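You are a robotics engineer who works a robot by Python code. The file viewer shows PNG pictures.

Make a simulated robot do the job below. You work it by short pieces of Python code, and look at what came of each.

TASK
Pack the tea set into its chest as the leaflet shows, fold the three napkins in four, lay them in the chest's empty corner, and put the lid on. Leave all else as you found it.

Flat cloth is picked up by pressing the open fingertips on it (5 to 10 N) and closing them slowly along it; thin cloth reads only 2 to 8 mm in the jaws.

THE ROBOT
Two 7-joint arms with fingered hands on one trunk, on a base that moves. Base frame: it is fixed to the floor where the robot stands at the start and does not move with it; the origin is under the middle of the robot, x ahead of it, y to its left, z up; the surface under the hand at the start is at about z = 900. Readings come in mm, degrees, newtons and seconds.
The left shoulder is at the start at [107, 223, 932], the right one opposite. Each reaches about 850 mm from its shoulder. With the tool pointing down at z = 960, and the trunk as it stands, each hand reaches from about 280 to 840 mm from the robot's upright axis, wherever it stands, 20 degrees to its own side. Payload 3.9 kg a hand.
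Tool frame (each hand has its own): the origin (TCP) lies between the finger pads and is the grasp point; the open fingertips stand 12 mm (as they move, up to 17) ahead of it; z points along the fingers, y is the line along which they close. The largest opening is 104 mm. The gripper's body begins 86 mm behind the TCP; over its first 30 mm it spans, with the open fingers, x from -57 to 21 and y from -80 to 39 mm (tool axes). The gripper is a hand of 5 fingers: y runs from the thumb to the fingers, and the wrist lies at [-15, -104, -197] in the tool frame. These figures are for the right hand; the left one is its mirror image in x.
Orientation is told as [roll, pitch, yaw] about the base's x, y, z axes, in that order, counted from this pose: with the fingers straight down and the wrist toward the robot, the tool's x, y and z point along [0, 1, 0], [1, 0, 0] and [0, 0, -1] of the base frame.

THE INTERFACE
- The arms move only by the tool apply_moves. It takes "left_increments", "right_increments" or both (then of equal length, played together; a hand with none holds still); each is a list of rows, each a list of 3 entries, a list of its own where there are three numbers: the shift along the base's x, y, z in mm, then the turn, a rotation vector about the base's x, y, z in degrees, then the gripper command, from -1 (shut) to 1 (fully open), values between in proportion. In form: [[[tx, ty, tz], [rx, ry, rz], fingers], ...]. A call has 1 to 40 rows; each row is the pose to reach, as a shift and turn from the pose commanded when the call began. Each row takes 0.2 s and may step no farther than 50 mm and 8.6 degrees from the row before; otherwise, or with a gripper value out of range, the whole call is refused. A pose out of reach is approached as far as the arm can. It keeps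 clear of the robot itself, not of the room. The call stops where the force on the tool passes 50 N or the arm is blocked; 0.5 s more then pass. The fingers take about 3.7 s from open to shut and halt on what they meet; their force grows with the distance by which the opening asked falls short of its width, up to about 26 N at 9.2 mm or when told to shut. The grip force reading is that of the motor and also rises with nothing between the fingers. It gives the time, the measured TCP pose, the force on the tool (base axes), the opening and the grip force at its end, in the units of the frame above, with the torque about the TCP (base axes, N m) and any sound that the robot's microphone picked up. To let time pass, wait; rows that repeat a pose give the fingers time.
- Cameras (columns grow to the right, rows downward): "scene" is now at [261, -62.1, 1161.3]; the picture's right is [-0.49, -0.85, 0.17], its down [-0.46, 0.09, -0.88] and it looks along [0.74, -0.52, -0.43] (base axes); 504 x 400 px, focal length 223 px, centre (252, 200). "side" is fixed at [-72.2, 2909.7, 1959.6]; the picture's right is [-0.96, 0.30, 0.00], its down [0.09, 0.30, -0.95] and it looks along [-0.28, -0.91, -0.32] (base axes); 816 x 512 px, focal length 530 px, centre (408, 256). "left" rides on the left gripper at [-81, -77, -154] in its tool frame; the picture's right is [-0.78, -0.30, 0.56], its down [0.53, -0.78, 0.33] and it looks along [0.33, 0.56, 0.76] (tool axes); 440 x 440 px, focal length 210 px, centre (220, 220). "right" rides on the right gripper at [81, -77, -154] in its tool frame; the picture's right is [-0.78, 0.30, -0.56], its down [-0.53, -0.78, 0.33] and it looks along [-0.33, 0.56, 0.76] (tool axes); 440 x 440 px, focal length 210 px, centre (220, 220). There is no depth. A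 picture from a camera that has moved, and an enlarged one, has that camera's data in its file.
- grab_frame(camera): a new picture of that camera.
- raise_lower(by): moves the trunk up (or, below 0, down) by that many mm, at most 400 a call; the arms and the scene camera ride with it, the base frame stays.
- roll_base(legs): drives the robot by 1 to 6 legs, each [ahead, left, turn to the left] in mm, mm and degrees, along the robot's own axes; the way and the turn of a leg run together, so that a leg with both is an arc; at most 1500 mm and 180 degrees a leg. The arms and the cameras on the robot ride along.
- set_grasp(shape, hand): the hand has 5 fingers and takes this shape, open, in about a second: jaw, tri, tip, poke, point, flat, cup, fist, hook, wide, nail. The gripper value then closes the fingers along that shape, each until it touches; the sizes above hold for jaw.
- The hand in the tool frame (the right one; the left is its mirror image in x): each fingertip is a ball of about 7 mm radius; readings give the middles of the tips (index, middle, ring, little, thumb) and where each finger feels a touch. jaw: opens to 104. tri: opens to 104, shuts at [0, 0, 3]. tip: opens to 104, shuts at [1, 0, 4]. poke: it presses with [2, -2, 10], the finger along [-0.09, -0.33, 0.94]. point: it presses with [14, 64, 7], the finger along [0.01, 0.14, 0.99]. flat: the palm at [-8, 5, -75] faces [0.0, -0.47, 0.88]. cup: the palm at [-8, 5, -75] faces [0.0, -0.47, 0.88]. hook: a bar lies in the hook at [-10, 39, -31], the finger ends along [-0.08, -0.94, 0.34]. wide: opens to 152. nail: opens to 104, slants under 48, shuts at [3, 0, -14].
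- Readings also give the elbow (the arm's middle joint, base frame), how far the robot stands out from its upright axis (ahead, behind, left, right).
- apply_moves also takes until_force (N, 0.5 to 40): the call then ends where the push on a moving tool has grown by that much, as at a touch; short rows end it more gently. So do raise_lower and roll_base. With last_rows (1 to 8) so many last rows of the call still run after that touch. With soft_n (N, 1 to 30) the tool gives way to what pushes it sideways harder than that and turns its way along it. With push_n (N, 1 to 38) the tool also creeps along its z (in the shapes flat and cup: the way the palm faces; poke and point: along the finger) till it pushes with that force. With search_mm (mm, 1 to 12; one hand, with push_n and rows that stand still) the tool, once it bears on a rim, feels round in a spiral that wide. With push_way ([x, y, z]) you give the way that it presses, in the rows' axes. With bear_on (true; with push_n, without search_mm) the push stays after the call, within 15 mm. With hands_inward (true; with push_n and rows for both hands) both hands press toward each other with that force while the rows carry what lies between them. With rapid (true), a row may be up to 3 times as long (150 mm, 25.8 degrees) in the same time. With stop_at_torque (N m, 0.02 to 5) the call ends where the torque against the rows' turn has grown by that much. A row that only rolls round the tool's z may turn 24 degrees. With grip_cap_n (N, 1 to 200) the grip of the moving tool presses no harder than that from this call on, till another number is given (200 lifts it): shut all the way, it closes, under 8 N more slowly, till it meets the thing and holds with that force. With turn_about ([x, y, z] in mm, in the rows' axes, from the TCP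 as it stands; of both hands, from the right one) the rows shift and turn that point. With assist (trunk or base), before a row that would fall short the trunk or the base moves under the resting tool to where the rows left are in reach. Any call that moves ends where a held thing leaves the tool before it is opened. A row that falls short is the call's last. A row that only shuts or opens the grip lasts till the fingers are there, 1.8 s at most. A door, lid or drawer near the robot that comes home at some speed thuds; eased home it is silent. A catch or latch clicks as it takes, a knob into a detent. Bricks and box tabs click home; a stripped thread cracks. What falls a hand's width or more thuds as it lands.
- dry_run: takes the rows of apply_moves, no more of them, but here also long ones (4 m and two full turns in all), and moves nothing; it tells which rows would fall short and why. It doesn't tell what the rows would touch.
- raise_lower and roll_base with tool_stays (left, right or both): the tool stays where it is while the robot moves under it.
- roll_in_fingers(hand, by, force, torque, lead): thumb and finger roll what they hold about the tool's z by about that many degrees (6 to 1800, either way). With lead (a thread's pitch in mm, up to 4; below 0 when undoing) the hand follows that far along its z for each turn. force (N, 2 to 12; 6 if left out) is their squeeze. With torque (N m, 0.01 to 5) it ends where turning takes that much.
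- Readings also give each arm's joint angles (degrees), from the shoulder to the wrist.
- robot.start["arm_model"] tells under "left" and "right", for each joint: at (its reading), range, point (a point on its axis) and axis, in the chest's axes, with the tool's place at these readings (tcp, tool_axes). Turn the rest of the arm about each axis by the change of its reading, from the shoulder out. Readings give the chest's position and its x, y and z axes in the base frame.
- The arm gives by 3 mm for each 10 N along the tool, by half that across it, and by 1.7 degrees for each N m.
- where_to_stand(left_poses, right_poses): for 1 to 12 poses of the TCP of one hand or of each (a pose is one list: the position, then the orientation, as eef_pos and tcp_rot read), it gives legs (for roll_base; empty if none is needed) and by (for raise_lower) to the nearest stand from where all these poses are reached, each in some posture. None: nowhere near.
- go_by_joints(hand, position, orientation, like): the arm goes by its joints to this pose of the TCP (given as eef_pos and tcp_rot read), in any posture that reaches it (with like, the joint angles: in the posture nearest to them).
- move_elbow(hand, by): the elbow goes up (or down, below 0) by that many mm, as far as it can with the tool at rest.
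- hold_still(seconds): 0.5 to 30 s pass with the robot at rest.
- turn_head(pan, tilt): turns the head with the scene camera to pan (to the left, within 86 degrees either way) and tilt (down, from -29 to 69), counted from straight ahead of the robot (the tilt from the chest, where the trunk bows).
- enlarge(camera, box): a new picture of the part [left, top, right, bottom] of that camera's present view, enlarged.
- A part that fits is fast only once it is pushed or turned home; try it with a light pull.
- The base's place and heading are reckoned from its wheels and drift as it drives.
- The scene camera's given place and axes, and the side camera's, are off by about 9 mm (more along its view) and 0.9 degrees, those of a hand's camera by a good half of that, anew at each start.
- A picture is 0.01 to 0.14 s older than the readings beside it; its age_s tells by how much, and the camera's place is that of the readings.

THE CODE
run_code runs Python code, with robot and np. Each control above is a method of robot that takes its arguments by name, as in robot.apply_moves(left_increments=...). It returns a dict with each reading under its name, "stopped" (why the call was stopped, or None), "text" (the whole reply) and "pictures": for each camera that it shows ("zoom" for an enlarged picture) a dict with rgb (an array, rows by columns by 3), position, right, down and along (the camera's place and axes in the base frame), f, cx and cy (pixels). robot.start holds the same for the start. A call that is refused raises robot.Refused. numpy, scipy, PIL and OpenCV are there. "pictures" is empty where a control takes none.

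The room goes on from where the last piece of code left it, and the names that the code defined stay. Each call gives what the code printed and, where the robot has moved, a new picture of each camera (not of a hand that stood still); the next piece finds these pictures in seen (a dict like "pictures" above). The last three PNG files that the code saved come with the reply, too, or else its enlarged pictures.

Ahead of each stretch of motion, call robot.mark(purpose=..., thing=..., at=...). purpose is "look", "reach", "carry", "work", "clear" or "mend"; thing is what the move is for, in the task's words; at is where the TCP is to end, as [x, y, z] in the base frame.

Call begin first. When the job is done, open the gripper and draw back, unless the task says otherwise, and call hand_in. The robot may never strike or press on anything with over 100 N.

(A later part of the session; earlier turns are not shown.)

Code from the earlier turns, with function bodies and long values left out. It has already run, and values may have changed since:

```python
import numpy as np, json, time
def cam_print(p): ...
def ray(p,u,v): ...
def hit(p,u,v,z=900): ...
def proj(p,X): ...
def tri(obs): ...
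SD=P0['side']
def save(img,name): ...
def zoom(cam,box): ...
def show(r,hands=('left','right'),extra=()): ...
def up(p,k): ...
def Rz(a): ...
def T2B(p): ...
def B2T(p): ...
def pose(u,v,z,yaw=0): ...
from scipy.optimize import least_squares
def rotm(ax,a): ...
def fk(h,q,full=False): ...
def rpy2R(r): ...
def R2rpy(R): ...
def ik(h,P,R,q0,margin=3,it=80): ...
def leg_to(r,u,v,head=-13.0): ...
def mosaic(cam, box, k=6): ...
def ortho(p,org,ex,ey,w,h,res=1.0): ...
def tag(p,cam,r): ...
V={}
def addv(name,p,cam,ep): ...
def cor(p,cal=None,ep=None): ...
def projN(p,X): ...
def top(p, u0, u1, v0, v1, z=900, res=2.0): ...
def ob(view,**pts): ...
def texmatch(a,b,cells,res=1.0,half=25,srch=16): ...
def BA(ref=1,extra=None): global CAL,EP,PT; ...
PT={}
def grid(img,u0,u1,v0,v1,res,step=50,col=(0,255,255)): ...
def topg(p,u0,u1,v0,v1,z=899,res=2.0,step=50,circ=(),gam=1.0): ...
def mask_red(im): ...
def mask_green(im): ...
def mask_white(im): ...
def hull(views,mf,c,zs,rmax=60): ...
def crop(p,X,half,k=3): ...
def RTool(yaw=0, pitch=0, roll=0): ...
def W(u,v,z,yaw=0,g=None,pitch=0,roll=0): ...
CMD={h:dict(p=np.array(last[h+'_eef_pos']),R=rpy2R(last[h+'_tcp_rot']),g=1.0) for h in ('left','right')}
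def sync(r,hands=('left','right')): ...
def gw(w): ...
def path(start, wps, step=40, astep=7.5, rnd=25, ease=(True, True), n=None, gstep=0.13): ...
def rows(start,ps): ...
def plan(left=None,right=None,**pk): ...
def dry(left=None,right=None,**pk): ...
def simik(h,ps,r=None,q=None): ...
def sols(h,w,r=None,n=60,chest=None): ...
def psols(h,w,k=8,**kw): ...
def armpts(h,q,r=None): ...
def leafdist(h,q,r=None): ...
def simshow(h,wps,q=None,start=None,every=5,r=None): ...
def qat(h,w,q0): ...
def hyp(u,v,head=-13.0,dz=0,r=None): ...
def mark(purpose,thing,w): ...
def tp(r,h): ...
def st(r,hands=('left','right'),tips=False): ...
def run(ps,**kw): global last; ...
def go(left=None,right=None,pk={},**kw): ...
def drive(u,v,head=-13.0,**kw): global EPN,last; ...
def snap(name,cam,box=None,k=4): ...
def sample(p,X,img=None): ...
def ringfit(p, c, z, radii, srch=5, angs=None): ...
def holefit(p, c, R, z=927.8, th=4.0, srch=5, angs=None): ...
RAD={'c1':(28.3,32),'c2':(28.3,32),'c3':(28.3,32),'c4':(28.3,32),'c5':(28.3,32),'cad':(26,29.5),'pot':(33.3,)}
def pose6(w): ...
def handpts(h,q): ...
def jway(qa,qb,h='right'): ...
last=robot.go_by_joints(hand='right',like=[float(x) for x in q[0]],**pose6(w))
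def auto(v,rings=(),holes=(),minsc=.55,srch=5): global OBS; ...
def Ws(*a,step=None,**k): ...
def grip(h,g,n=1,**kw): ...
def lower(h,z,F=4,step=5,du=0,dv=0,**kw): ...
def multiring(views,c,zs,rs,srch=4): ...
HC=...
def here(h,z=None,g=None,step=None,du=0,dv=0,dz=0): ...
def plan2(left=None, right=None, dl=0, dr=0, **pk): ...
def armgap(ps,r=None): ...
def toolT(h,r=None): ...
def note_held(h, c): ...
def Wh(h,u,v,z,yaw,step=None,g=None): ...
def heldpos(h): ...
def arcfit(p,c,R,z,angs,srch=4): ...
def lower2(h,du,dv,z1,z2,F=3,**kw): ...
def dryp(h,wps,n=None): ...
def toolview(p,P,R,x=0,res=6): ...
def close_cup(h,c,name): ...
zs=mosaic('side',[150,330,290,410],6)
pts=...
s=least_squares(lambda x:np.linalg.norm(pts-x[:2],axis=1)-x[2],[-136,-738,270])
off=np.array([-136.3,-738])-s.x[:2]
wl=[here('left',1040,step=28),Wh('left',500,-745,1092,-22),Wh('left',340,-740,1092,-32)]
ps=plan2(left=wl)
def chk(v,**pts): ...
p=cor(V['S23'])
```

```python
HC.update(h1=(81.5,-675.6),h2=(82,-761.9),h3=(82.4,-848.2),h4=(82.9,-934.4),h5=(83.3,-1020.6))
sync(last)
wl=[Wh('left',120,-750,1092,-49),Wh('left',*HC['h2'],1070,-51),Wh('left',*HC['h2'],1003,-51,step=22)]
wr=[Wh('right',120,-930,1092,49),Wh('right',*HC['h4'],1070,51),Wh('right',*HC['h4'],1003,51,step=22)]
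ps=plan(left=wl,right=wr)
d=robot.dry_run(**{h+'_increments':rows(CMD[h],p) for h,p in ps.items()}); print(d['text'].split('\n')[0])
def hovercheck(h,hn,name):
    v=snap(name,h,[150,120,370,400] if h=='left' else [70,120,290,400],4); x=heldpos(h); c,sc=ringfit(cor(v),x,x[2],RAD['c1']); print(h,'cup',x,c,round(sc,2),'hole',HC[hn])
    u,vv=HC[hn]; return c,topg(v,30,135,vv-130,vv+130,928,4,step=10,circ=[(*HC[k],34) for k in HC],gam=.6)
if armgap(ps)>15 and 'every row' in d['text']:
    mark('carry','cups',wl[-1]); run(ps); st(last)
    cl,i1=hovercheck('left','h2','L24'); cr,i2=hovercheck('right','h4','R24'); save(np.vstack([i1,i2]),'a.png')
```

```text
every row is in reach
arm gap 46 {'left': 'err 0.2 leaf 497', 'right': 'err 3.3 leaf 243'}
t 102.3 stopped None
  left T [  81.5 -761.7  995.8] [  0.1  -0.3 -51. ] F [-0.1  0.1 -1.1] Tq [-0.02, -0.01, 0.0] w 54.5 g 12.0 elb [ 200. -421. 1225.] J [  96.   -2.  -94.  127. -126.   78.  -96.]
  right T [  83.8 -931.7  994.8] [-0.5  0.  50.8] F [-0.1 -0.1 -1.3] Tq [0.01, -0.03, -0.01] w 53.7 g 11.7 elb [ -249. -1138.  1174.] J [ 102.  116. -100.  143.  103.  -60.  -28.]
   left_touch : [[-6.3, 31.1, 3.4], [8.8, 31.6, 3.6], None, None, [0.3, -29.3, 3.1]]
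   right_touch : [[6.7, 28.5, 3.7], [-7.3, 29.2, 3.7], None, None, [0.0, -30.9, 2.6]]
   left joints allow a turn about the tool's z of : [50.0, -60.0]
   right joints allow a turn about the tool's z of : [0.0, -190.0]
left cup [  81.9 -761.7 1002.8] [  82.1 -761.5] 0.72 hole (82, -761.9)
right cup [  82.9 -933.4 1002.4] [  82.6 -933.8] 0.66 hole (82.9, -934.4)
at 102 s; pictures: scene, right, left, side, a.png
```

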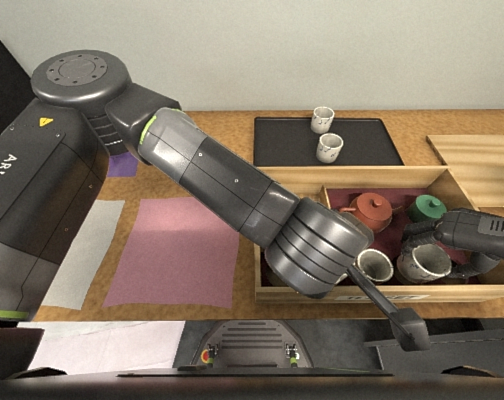

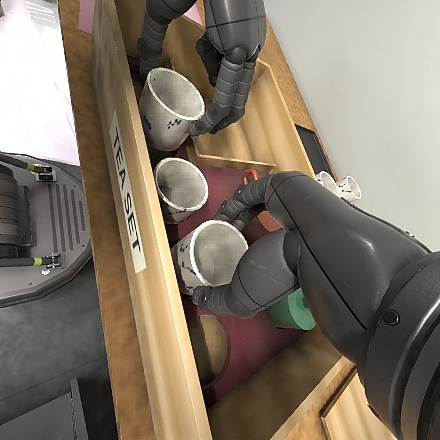

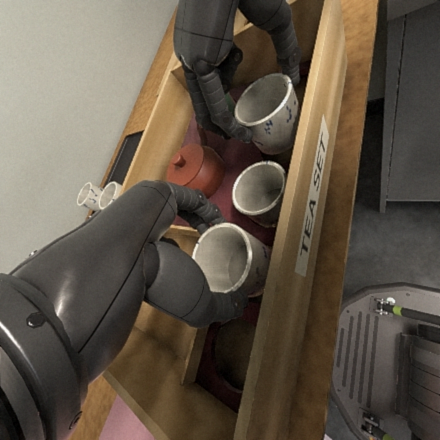

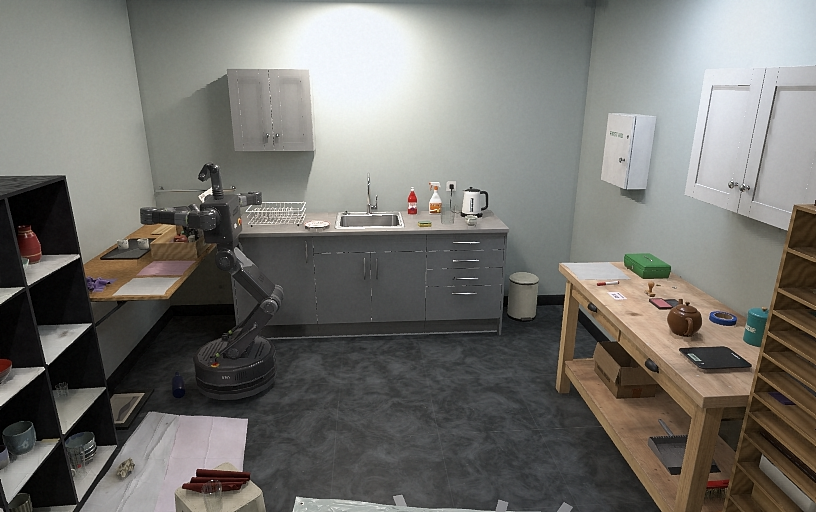

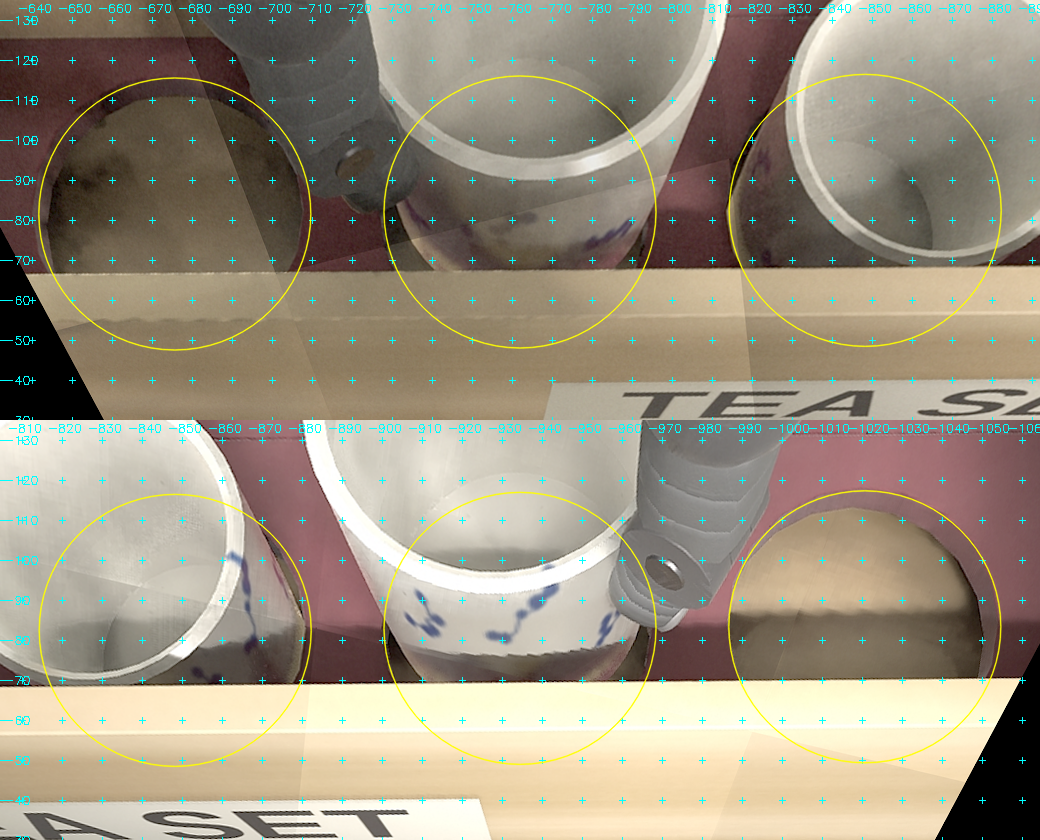

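```python
mark('carry','cup',here('left',961)['p'])
lower2('left',-0.3,-0.2,990,956,F=3); print(heldpos('left'))
if abs(heldpos('left')[2]-968.3)<1.5:
    mark('carry','cup',here('right',961)['p'])
    lower2('right',0.2,-0.5,989,955,F=3); print(heldpos('right'))
```

```text
!! ended off the aim stopped in row 8 (left hand): the force on the tool changed by as much as was asked; the commanded pose now lies on the row's line, as far along as the tool got {'left': array([-0.2, -0.2,  4.9])}
t 104.6 stopped stopped in row 8 (left hand): the force on the tool changed by as much as was asked; the commanded pose now lies on the row's line, as far along as the tool got
  left T [  81.2 -762.3  960.9] [  0.1  -0.2 -51. ] F [ 0.1 -0.2  0.4] Tq [-0.01, 0.01, 0.0] w 54.5 g 11.6 elb [ 197. -417. 1156.] J [  83.   -2.  -95.  126. -136.   83. -101.]
   left_touch : [[-6.9, 31.0, 3.1], [7.9, 30.6, 4.0], None, None, [-0.3, -30.2, 2.7]]
   right_touch : [[7.3, 28.4, 3.1], [-7.8, 28.9, 3.5], None, None, [-0.3, -32.0, 3.6]]
   left joints allow a turn about the tool's z of : [50.0, -60.0]
   stopped in row 8 (left hand) : the force on the tool changed by as much as was asked; the commanded pose now lies on the row's line, as far along as the tool got
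[  81.5 -762.3  967.9]
!! ended off the aim stopped in row 9 (right hand): the force on the tool changed by as much as was asked; the commanded pose now lies on the row's line, as far along as the tool got {'right': array([0.5, 0.2, 5.5])}
t 107.1 stopped stopped in row 9 (right hand): the force on the tool changed by as much as was asked; the commanded pose now lies on the row's line, as far along as the tool got
  right T [  84.5 -933.   960.5] [-0.5 -0.1 50.8] F [-0.  -0.3  0.1] Tq [0.03, -0.03, -0.01] w 53.6 g 11.6 elb [ -248. -1139.  1181.] J [  99.  116. -106.  142.   98.  -53.  -30.]
   left_touch : [[-7.9, 31.4, 4.0], [7.5, 29.4, 4.2], None, None, [0.1, -30.2, 3.4]]
   right_touch : [[7.0, 29.3, 3.8], [-9.1, 29.1, 3.5], None, None, [-0.2, -32.3, 3.1]]
   right joints allow a turn about the tool's z of : [0.0, -200.0]
   stopped in row 9 (right hand) : the force on the tool changed by as much as was asked; the commanded pose now lies on the row's line, as far along as the tool got
[  83.6 -934.7  968.1]
at 107 s; pictures: scene, right, left, side
```

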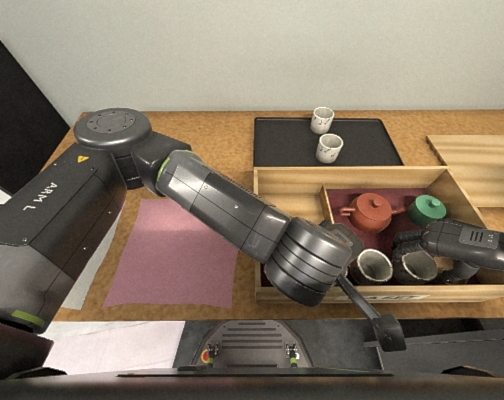

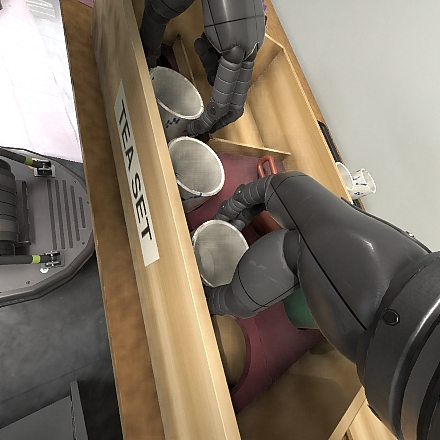

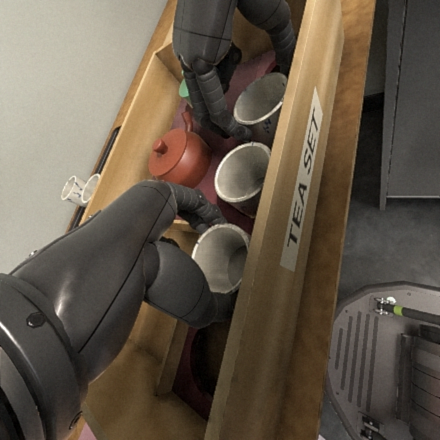

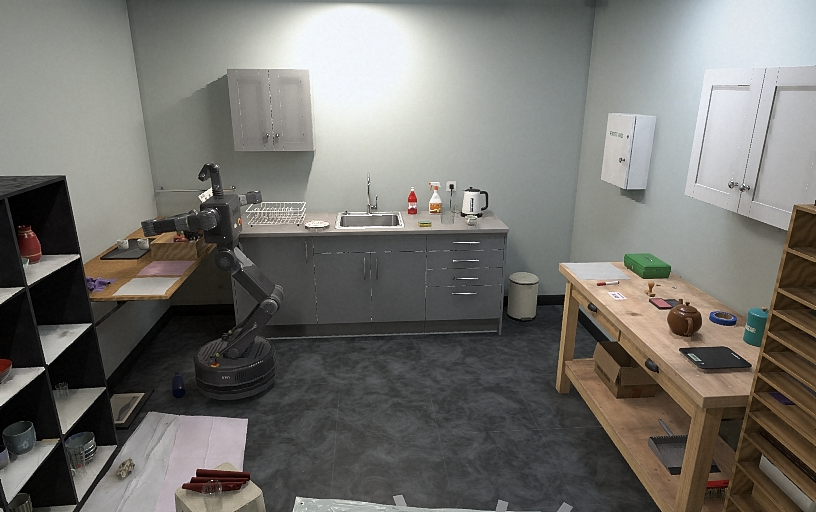

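```python
mark('clear','cups',here('right',1035)['p'])
run({h:[dict(CMD[h],g=gw(72))] for h in ('left','right')}); st(last)
sync(last)
c3=(567.5,-840.4); c5=(435.5,-837.1)
wl=[here('left',1035,step=25),W(230,-690,1055,-42,g=gw(84))]
wr=[here('right',1035,step=25),W(150,-935,1050,48),W(420,-880,1050,15,g=gw(84)),W(c3[0]-10,c3[1],1008,3),Ws(c3[0]+1,c3[1],988,3,step=20),Ws(c3[0]+1,c3[1],959.5,3,step=18)]
ps=plan2(left=wl,right=wr)
d=robot.dry_run(**{h+'_increments':rows(CMD[h],p) for h,p in ps.items()}); print(d['text'].split('\n')[0])
if armgap(ps)>15 and 'every row' in d['text']:
    mark('reach','cup',wr[-1]); run(ps); st(last)
    t,_=tp(last,'right')
    if np.linalg.norm(t-[c3[0]+1,c3[1],959.5])<2.5:
        v=close_cup('right',c3,'R25'); save(v['rgb'],'a.png')
```

```text
t 108.6 stopped None
  left T [  81.2 -761.9  961.4] [  0.1  -0.3 -51. ] F [-0.2  0.1  0.1] Tq [-0.02, -0.02, 0.01] w 71.9 g 0.0 elb [ 197. -417. 1156.] J [  83.   -2.  -95.  126. -136.   83. -101.]
  right T [  84.4 -932.8  960.5] [-0.5 -0.1 50.8] F [-0.1 -0.1 -0.1] Tq [0.02, -0.02, -0.01] w 73.9 g 0.1 elb [ -248. -1139.  1181.] J [  99.  116. -106.  142.   98.  -53.  -30.]
   left_mean force : [-0.09, 0.02, -0.17]
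   right_mean force : [-0.14, -0.1, 0.04]
   left joints allow a turn about the tool's z of : [50.0, -60.0]
   right joints allow a turn about the tool's z of : [0.0, -200.0]
every row is in reach
arm gap 53 {'left': 'err 0.4 leaf 497', 'right': 'err 3.1 leaf 204'}
t 113.7 stopped None
  left T [ 229.6 -690.8 1054.4] [  0.    0.2 -42.3] F [-0.1  0.2 -0.2] Tq [-0.02, 0.0, 0.0] w 84.2 g 0.1 elb [ 192. -311. 1211.] J [  92.   17.  -81.  117. -116.   78. -121.]
  right T [ 568.  -840.6  959.1] [0.  0.1 2.9] F [-0.1  0.1 -0.1] Tq [-0.01, -0.03, -0.01] w 84.2 g 0.0 elb [ 178. -958. 1191.] J [ 89.  26. -96.  48.  78. -50.  26.]
   left joints allow a turn about the tool's z of : [30.0, -360.0]
   right joints allow a turn about the tool's z of : [60.0, -30.0]
t 115.3 stopped None
  right T [ 568.4 -840.2  959.3] [-0.   0.2  3. ] F [-0.1  0.2 -0.1] Tq [-0.01, -0.01, 0.0] w 54.4 g 11.8 elb [ 178. -958. 1191.] J [ 89.  25. -96.  48.  78. -50.  26.]
    tips [[9.4, 34.8, 4.9], [-8.8, 34.0, 4.4], [-24.4, -6.8, -61.0], [-35.8, -7.7, -65.6], [1.2, -36.6, 2.9]]
   left_mean force : [-0.05, 0.23, -0.07]
   right_mean force : [-0.07, 0.11, -0.13]
   right_touch : [[7.5, 29.0, 3.8], [-8.0, 28.7, 3.8], None, None, [0.0, -32.5, 3.1]]
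   right joints allow a turn about the tool's z of : [60.0, -30.0]
cup at [ 567.  -839.7] 0.551222485963683
held at [ 0.5 -1.4 -6.8]
at 115 s; pictures: scene, right, left, side, a.png
```

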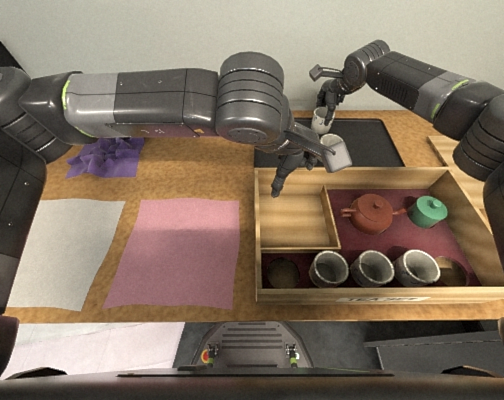

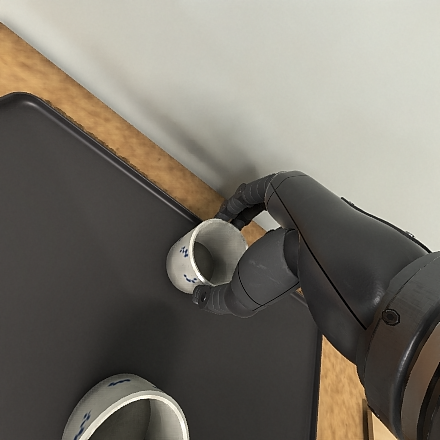

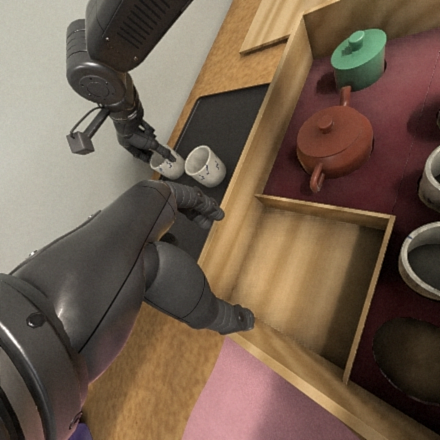

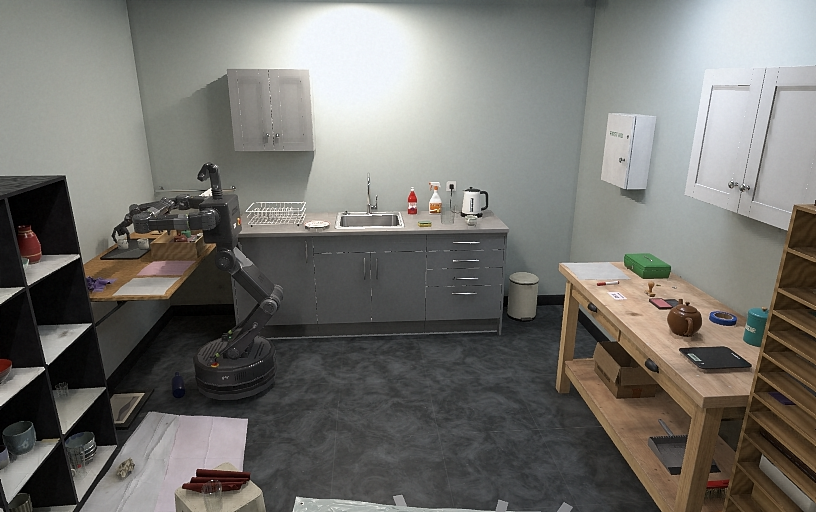

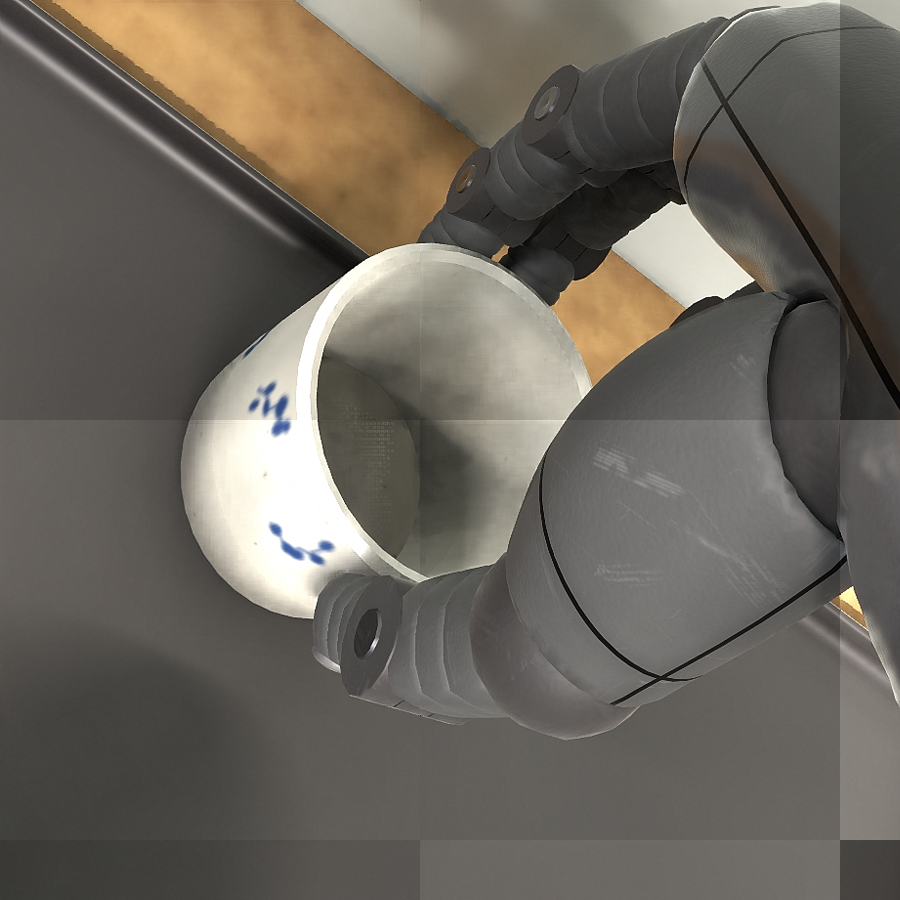

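```python
sync(last)
wr=[here('right',1040,step=28),Wh('right',480,-900,1092,15),Wh('right',130,-1015,1092,44),Wh('right',*HC['h5'],1070,46),Wh('right',*HC['h5'],1003,46,step=22)]
wl=[W(c5[0]-25,c5[1]+20,1030,-42),Ws(c5[0]+.6,c5[1]-.6,995,-42,step=22),Ws(c5[0]+.6,c5[1]-.6,960,-42,step=18)]
ps=plan2(left=wl,right=wr,dl=12)
d=robot.dry_run(**{h+'_increments':rows(CMD[h],p) for h,p in ps.items()}); print(d['text'].split('\n')[0])
if armgap(ps)>20 and 'every row' in d['text']:
    mark('carry','cup',wr[-1]); run(ps); st(last)
    cr,i2=hovercheck('right','h5','R26'); save(i2,'a.png'); save(V['R26']['rgb'],'b.png')
    snap('L26','left',[150,170,330,350],5); print(ringfit(cor(V['L26']),c5,966.1,RAD['c1']))
```

```text
every row is in reach
arm gap 139 {'left': 'err 2.9 leaf 439', 'right': 'err 0.2 leaf 208'}
t 121.1 stopped None
  left T [ 435.7 -837.1  960.4] [  0.   -0.3 -41.8] F [-0.1  0.3  0.3] Tq [-0.04, 0.02, 0.0] w 84.3 g 0.1 elb [ 172. -521. 1172.] J [  84.  -20.  -87.   33. -107.   51. -165.]
  right T [   84.3 -1020.1   996.5] [ 0.   0.  45.8] F [-0.1  0.2 -1.4] Tq [0.0, -0.03, -0.01] w 54.3 g 11.5 elb [ -278. -1123.  1162.] J [ 106.  122. -101.  130.  109.  -68.  -41.]
   right_touch : [[7.4, 29.2, 3.4], [-8.3, 28.5, 4.5], None, None, [-0.8, -30.5, 3.5]]
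   left joints allow a turn about the tool's z of : [0.0, -20.0]
   right joints allow a turn about the tool's z of : [40.0, -170.0]
right cup [   83.  -1020.7  1003.3] [   83.7 -1020.9] 0.67 hole (83.3, -1020.6)
(array([ 435.1, -836.3]), 0.6774756579697432)
at 121 s; pictures: scene, right, left, side, a.png, b.png
```

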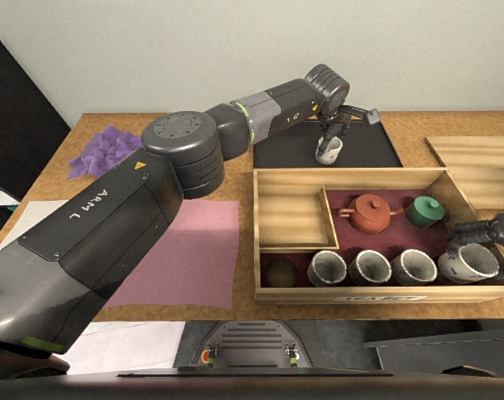

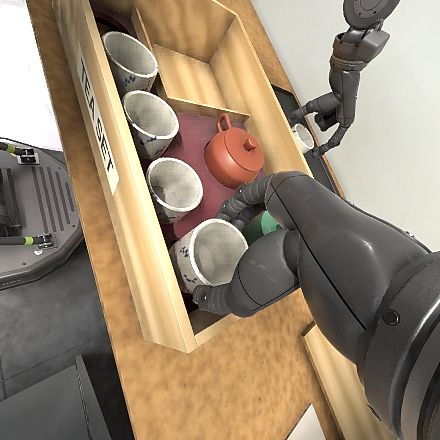

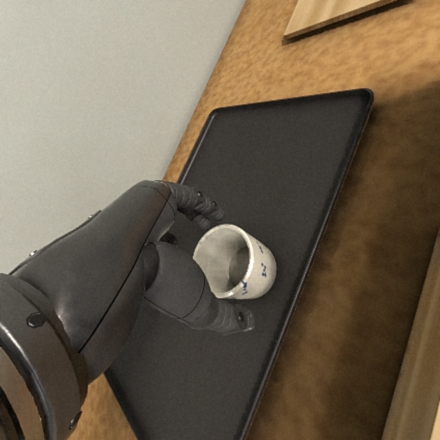

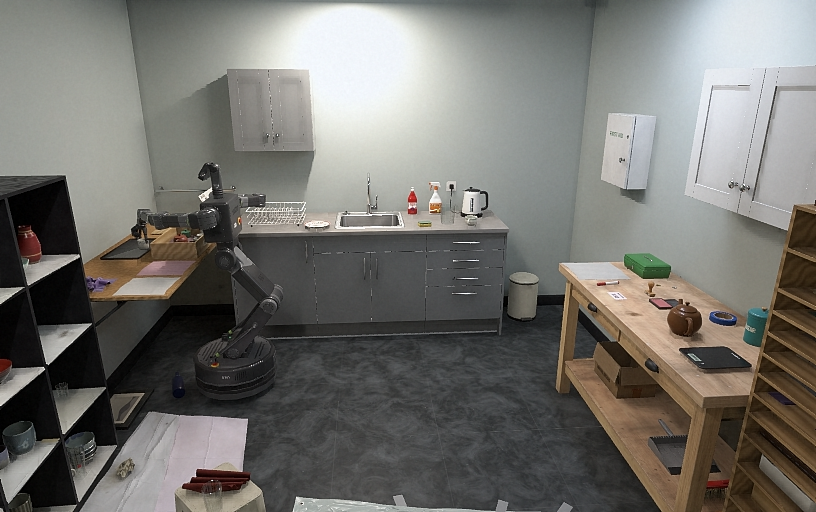

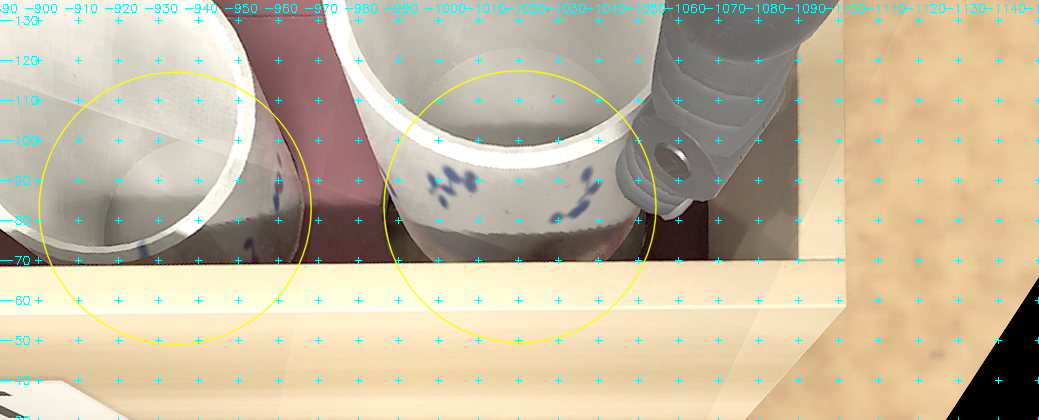

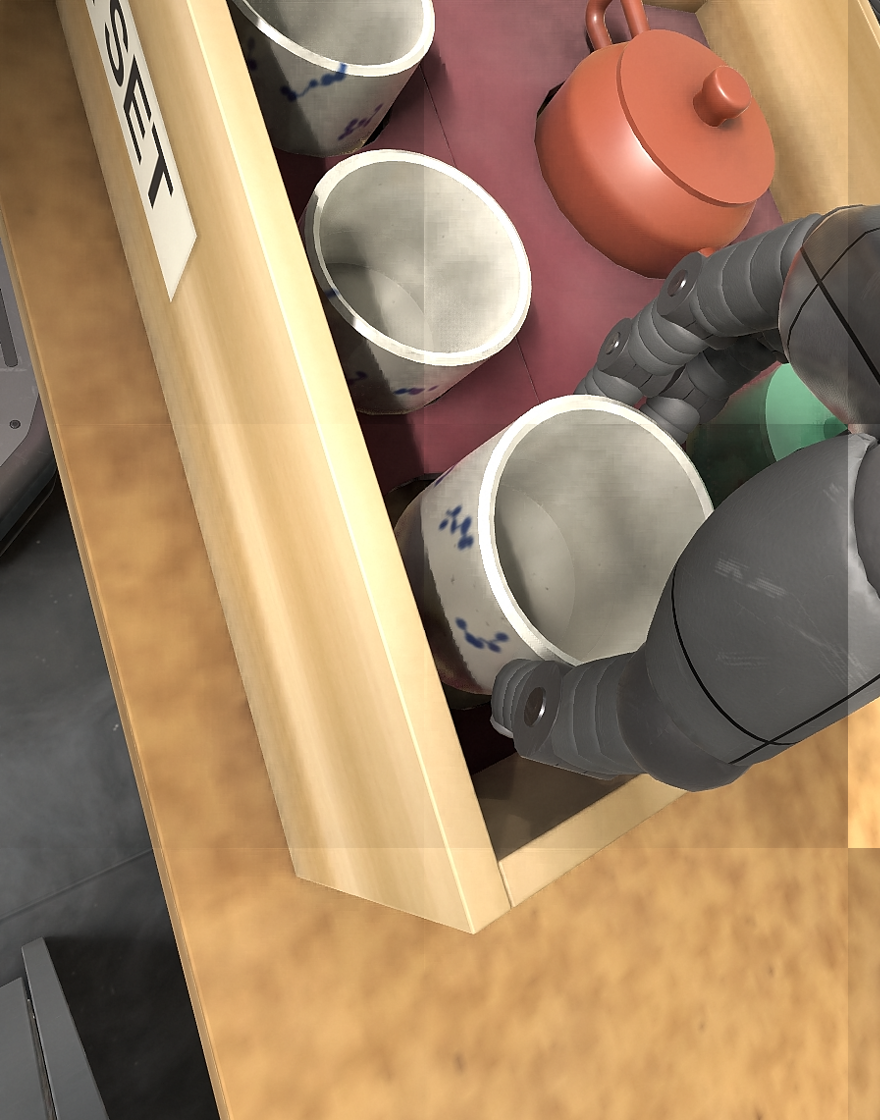

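```python
mark('carry','cup',here('right',961)['p'])
lower2('right',-0.3,1.1,990,956,F=3); print(heldpos('right'))
v=close_cup('left',c5,'L27'); save(v['rgb'],'a.png')
```

```text
!! ended off the aim stopped in row 9 (right hand): the force on the tool changed by as much as was asked; the commanded pose now lies on the row's line, as far along as the tool got {'right': array([ 0.4, -0. ,  5.2])}
t 123.6 stopped stopped in row 9 (right hand): the force on the tool changed by as much as was asked; the commanded pose now lies on the row's line, as far along as the tool got
  right T [   84.7 -1019.    961.2] [ 0.   0.  45.8] F [ 0.1  0.2 -0.5] Tq [-0.01, -0.05, -0.02] w 54.2 g 11.9 elb [ -280. -1123.  1165.] J [ 104.  122. -107.  129.  106.  -61.  -44.]
   right_touch : [[6.2, 28.7, 3.7], [-8.3, 29.2, 4.0], None, None, [0.4, -32.4, 3.5]]
   right joints allow a turn about the tool's z of : [40.0, -180.0]
   stopped in row 9 (right hand) : the force on the tool changed by as much as was asked; the commanded pose now lies on the row's line, as far along as the tool got
[   83.3 -1019.6   968. ]
t 124.9 stopped None
  left T [ 436.3 -837.5  960.2] [  0.   -0.3 -41.8] F [-0.   0.1 -0.1] Tq [-0.03, -0.01, 0.01] w 55.3 g 12.2 elb [ 171. -522. 1172.] J [  84.  -20.  -86.   33. -107.   51. -165.]
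    tips [[-8.0, 35.4, 4.2], [8.7, 34.9, 4.2], [25.4, -7.5, -61.1], [35.9, -6.7, -66.3], [0.3, -36.1, 3.4]]
   left_mean force : [-0.21, 0.25, -0.07]
   left_touch : [[-7.8, 29.9, 4.2], [7.1, 30.3, 2.6], None, None, [0.8, -30.8, 4.0]]
   right_mean force : [-0.04, 0.31, -0.65]
   right_touch : [[6.1, 29.3, 3.8], [-7.3, 29.6, 3.6], None, None, [-0.4, -32.4, 3.1]]
   left joints allow a turn about the tool's z of : [0.0, -20.0]
cup at [ 435.8 -837.2] 0.632210094775735
held at [-0.1 -0.5 -5.9]
at 125 s; pictures: scene, right, left, side, a.png
```

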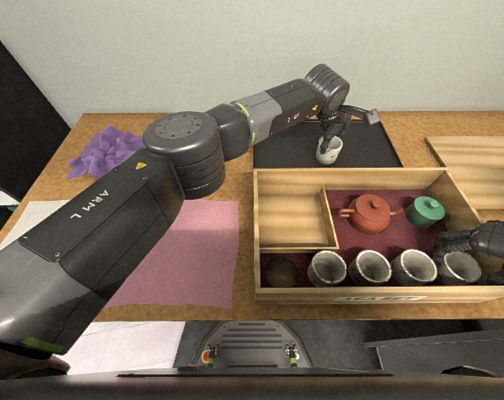

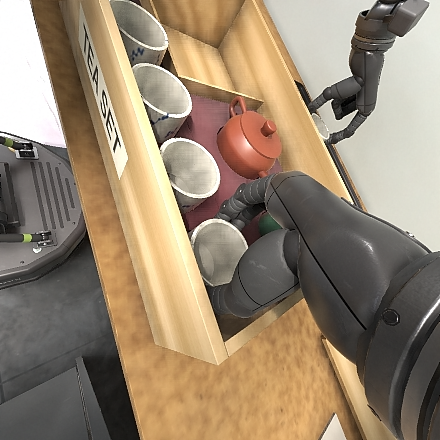

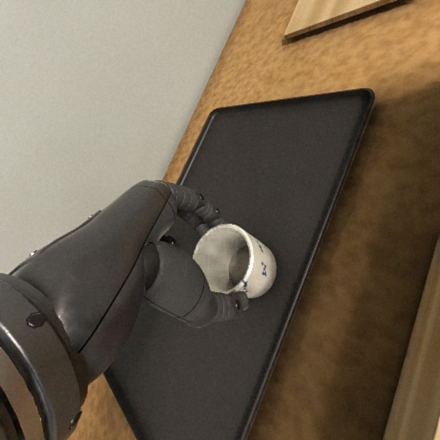

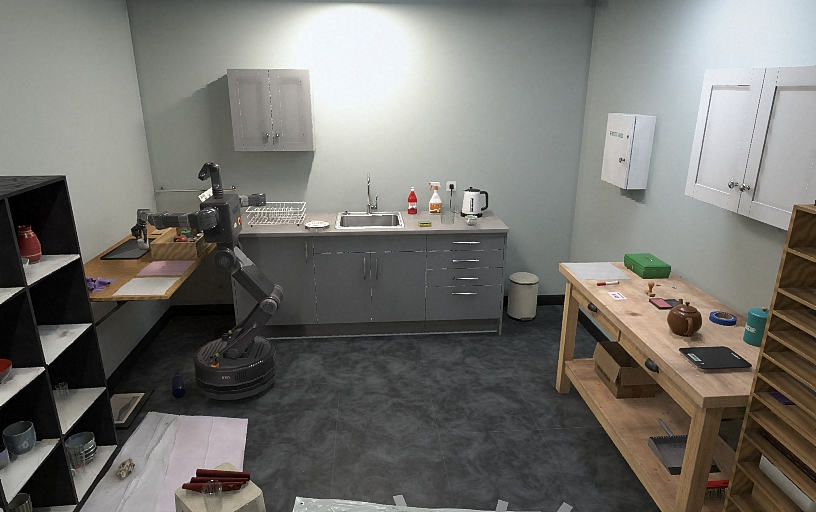

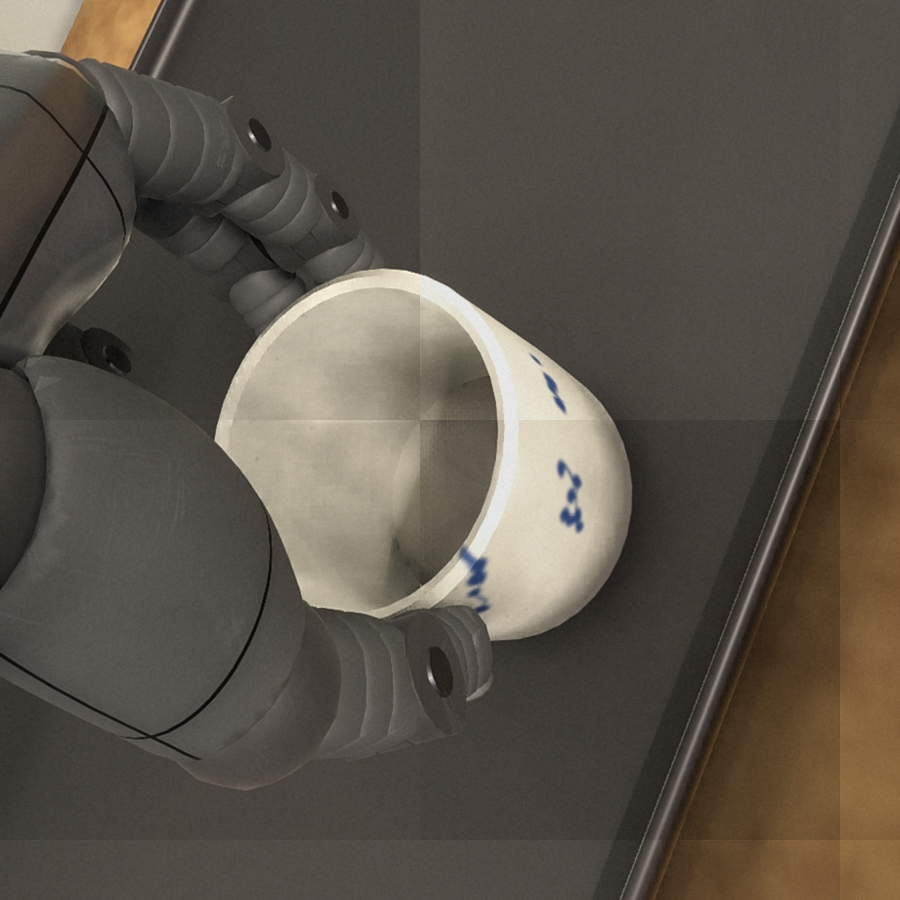

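```python
mark('clear','cup',here('right',1045)['p'])
grip('right',gw(69)); st(last,['right'],True)
sync(last)
wr=[here('right',1040,step=25),W(250,-960,1075,25)]
wl=[here('left',1040,step=28,du=-5,dv=3),Wh('left',370,-800,1092,-43),Wh('left',125,-695,1092,-45),Wh('left',*HC['h1'],1070,-45),Wh('left',*HC['h1'],1003,-45,step=22)]
wl=[here('left',985,step=25)]+wl
ps=plan2(left=wl,right=wr)
d=robot.dry_run(**{h+'_increments':rows(CMD[h],p) for h,p in ps.items()}); print(d['text'].split('\n')[0])
if armgap(ps)>20 and 'every row' in d['text']:
    mark('carry','cup',wl[-1]); run(ps); st(last)
    cl,i2=hovercheck('left','h1','L28'); save(i2,'a.png'); save(V['L28']['rgb'],'b.png')
```

```text
t 126.5 stopped None
  right T [   84.6 -1019.    961.1] [ 0.   0.  45.8] F [-0.2  0.1 -0.2] Tq [0.0, -0.05, -0.02] w 68.9 g 0.1 elb [ -280. -1123.  1165.] J [ 104.  122. -107.  129.  106.  -61.  -44.]
    tips [[9.7, 40.7, 3.7], [-9.3, 42.1, 4.1], [-24.7, -8.0, -56.9], [-37.4, -6.8, -63.4], [0.8, -43.1, 3.4]]
   left_mean force : [-0.09, 0.12, -0.08]
   left_touch : [[-8.1, 30.0, 3.9], [6.6, 30.2, 2.7], None, None, [0.5, -30.8, 3.4]]
   right_mean force : [-0.13, 0.18, -0.3]
   right joints allow a turn about the tool's z of : [40.0, -180.0]
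every row is in reach
arm gap 105 {'left': 'err 1.7 leaf 438', 'right': 'err 0.3 leaf 204'}
t 130.6 stopped None
  left T [  81.4 -675.9  997. ] [ -0.2  -0.4 -45.2] F [-0.4  0.2 -1.1] Tq [-0.03, -0.02, 0.01] w 54.5 g 12.1 elb [ 197. -347. 1232.] J [  96.   11.  -96.  142. -129.   81.  -89.]
  right T [ 250.  -960.2 1075.3] [ 0.   0.  25.1] F [-0.1 -0.1 -0.2] Tq [0.01, -0.02, -0.01] w 69.0 g 0.0 elb [  -97. -1162.  1214.] J [103.  88. -89. 121.  91. -64.   9.]
   left_touch : [[-8.8, 30.4, 4.0], [7.3, 30.0, 3.6], None, None, [2.1, -30.4, 3.3]]
   left joints allow a turn about the tool's z of : [50.0, -340.0]
   right joints allow a turn about the tool's z of : [160.0, -180.0]
left cup [  81.  -675.5 1002.9] [  81.1 -675.2] 0.7 hole (81.5, -675.6)
at 131 s; pictures: scene, right, left, side, a.png, b.png
```

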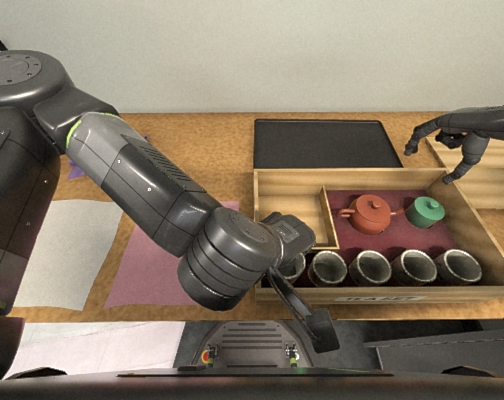

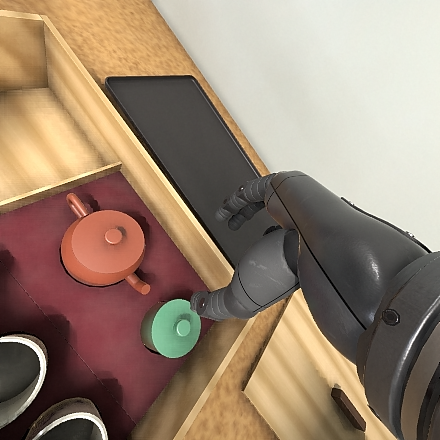

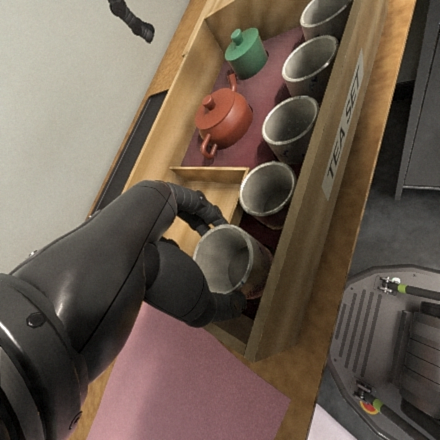

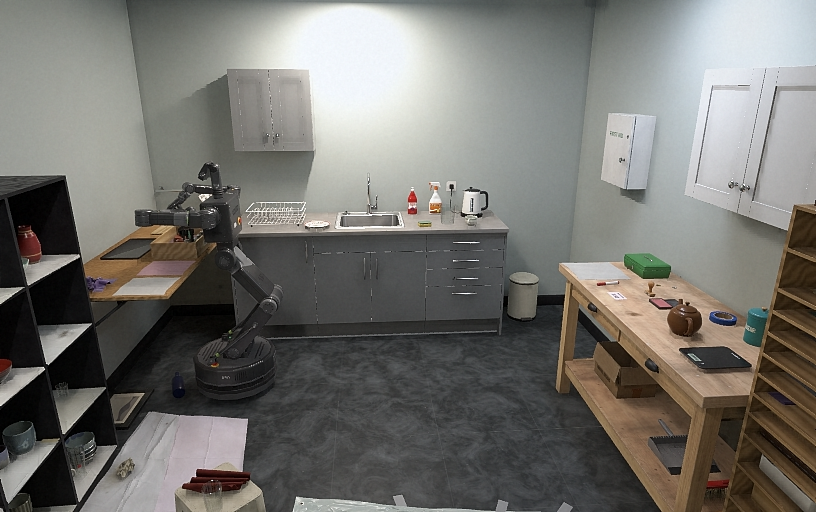

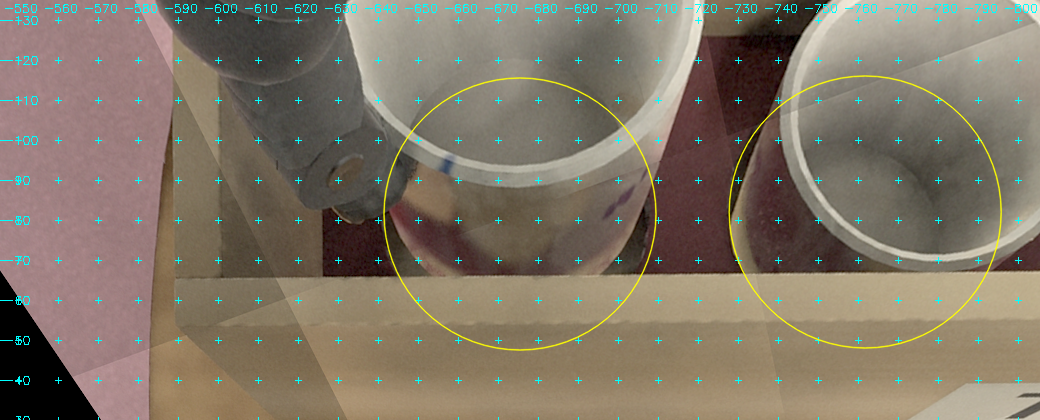

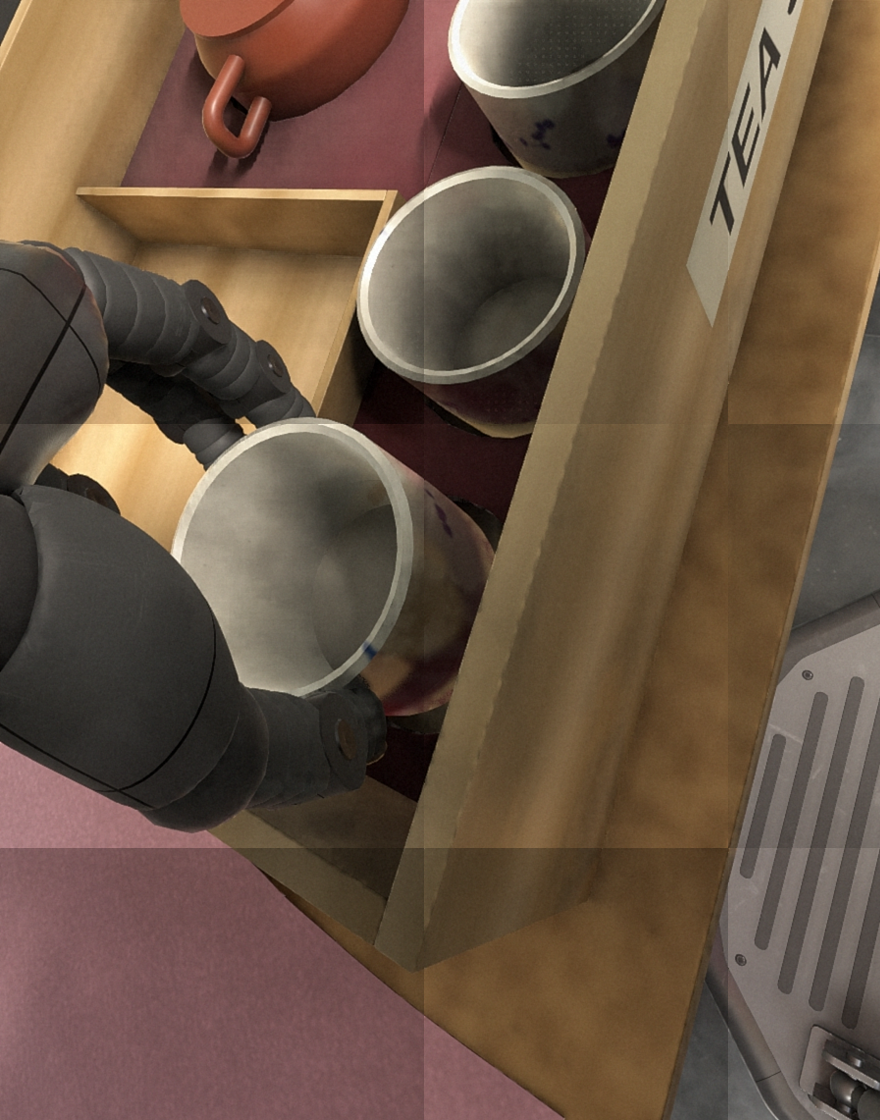

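```python
mark('carry','cup',here('left',962)['p'])
lower2('left',0,0,990,957,F=3); print(heldpos('left'))
save(topg(V['L0'],0,660,-420,20,900,2,step=50),'a.png'); save(topg(V['R0'],0,660,-640,20,900,1.6,step=50),'b.png')
```

```text
!! ended off the aim stopped in row 8 (left hand): the force on the tool changed by as much as was asked; the commanded pose now lies on the row's line, as far along as the tool got {'left': array([-0.7, -0.6,  5.1])}
t 133.0 stopped stopped in row 8 (left hand): the force on the tool changed by as much as was asked; the commanded pose now lies on the row's line, as far along as the tool got
  left T [  81.3 -676.6  962.1] [ -0.2  -0.3 -45.2] F [-0.4  0.2  0.2] Tq [-0.03, 0.0, 0.0] w 54.5 g 11.8 elb [ 199. -349. 1206.] J [  92.   10. -103.  141. -137.   81.  -88.]
   left_touch : [[-8.8, 29.0, 4.1], [6.9, 29.9, 3.9], None, None, [0.9, -31.6, 2.9]]
   left joints allow a turn about the tool's z of : [50.0, -290.0]
   stopped in row 8 (left hand) : the force on the tool changed by as much as was asked; the commanded pose now lies on the row's line, as far along as the tool got
[  80.8 -676.2  968. ]
at 133 s; pictures: scene, left, side, a.png, b.png
```

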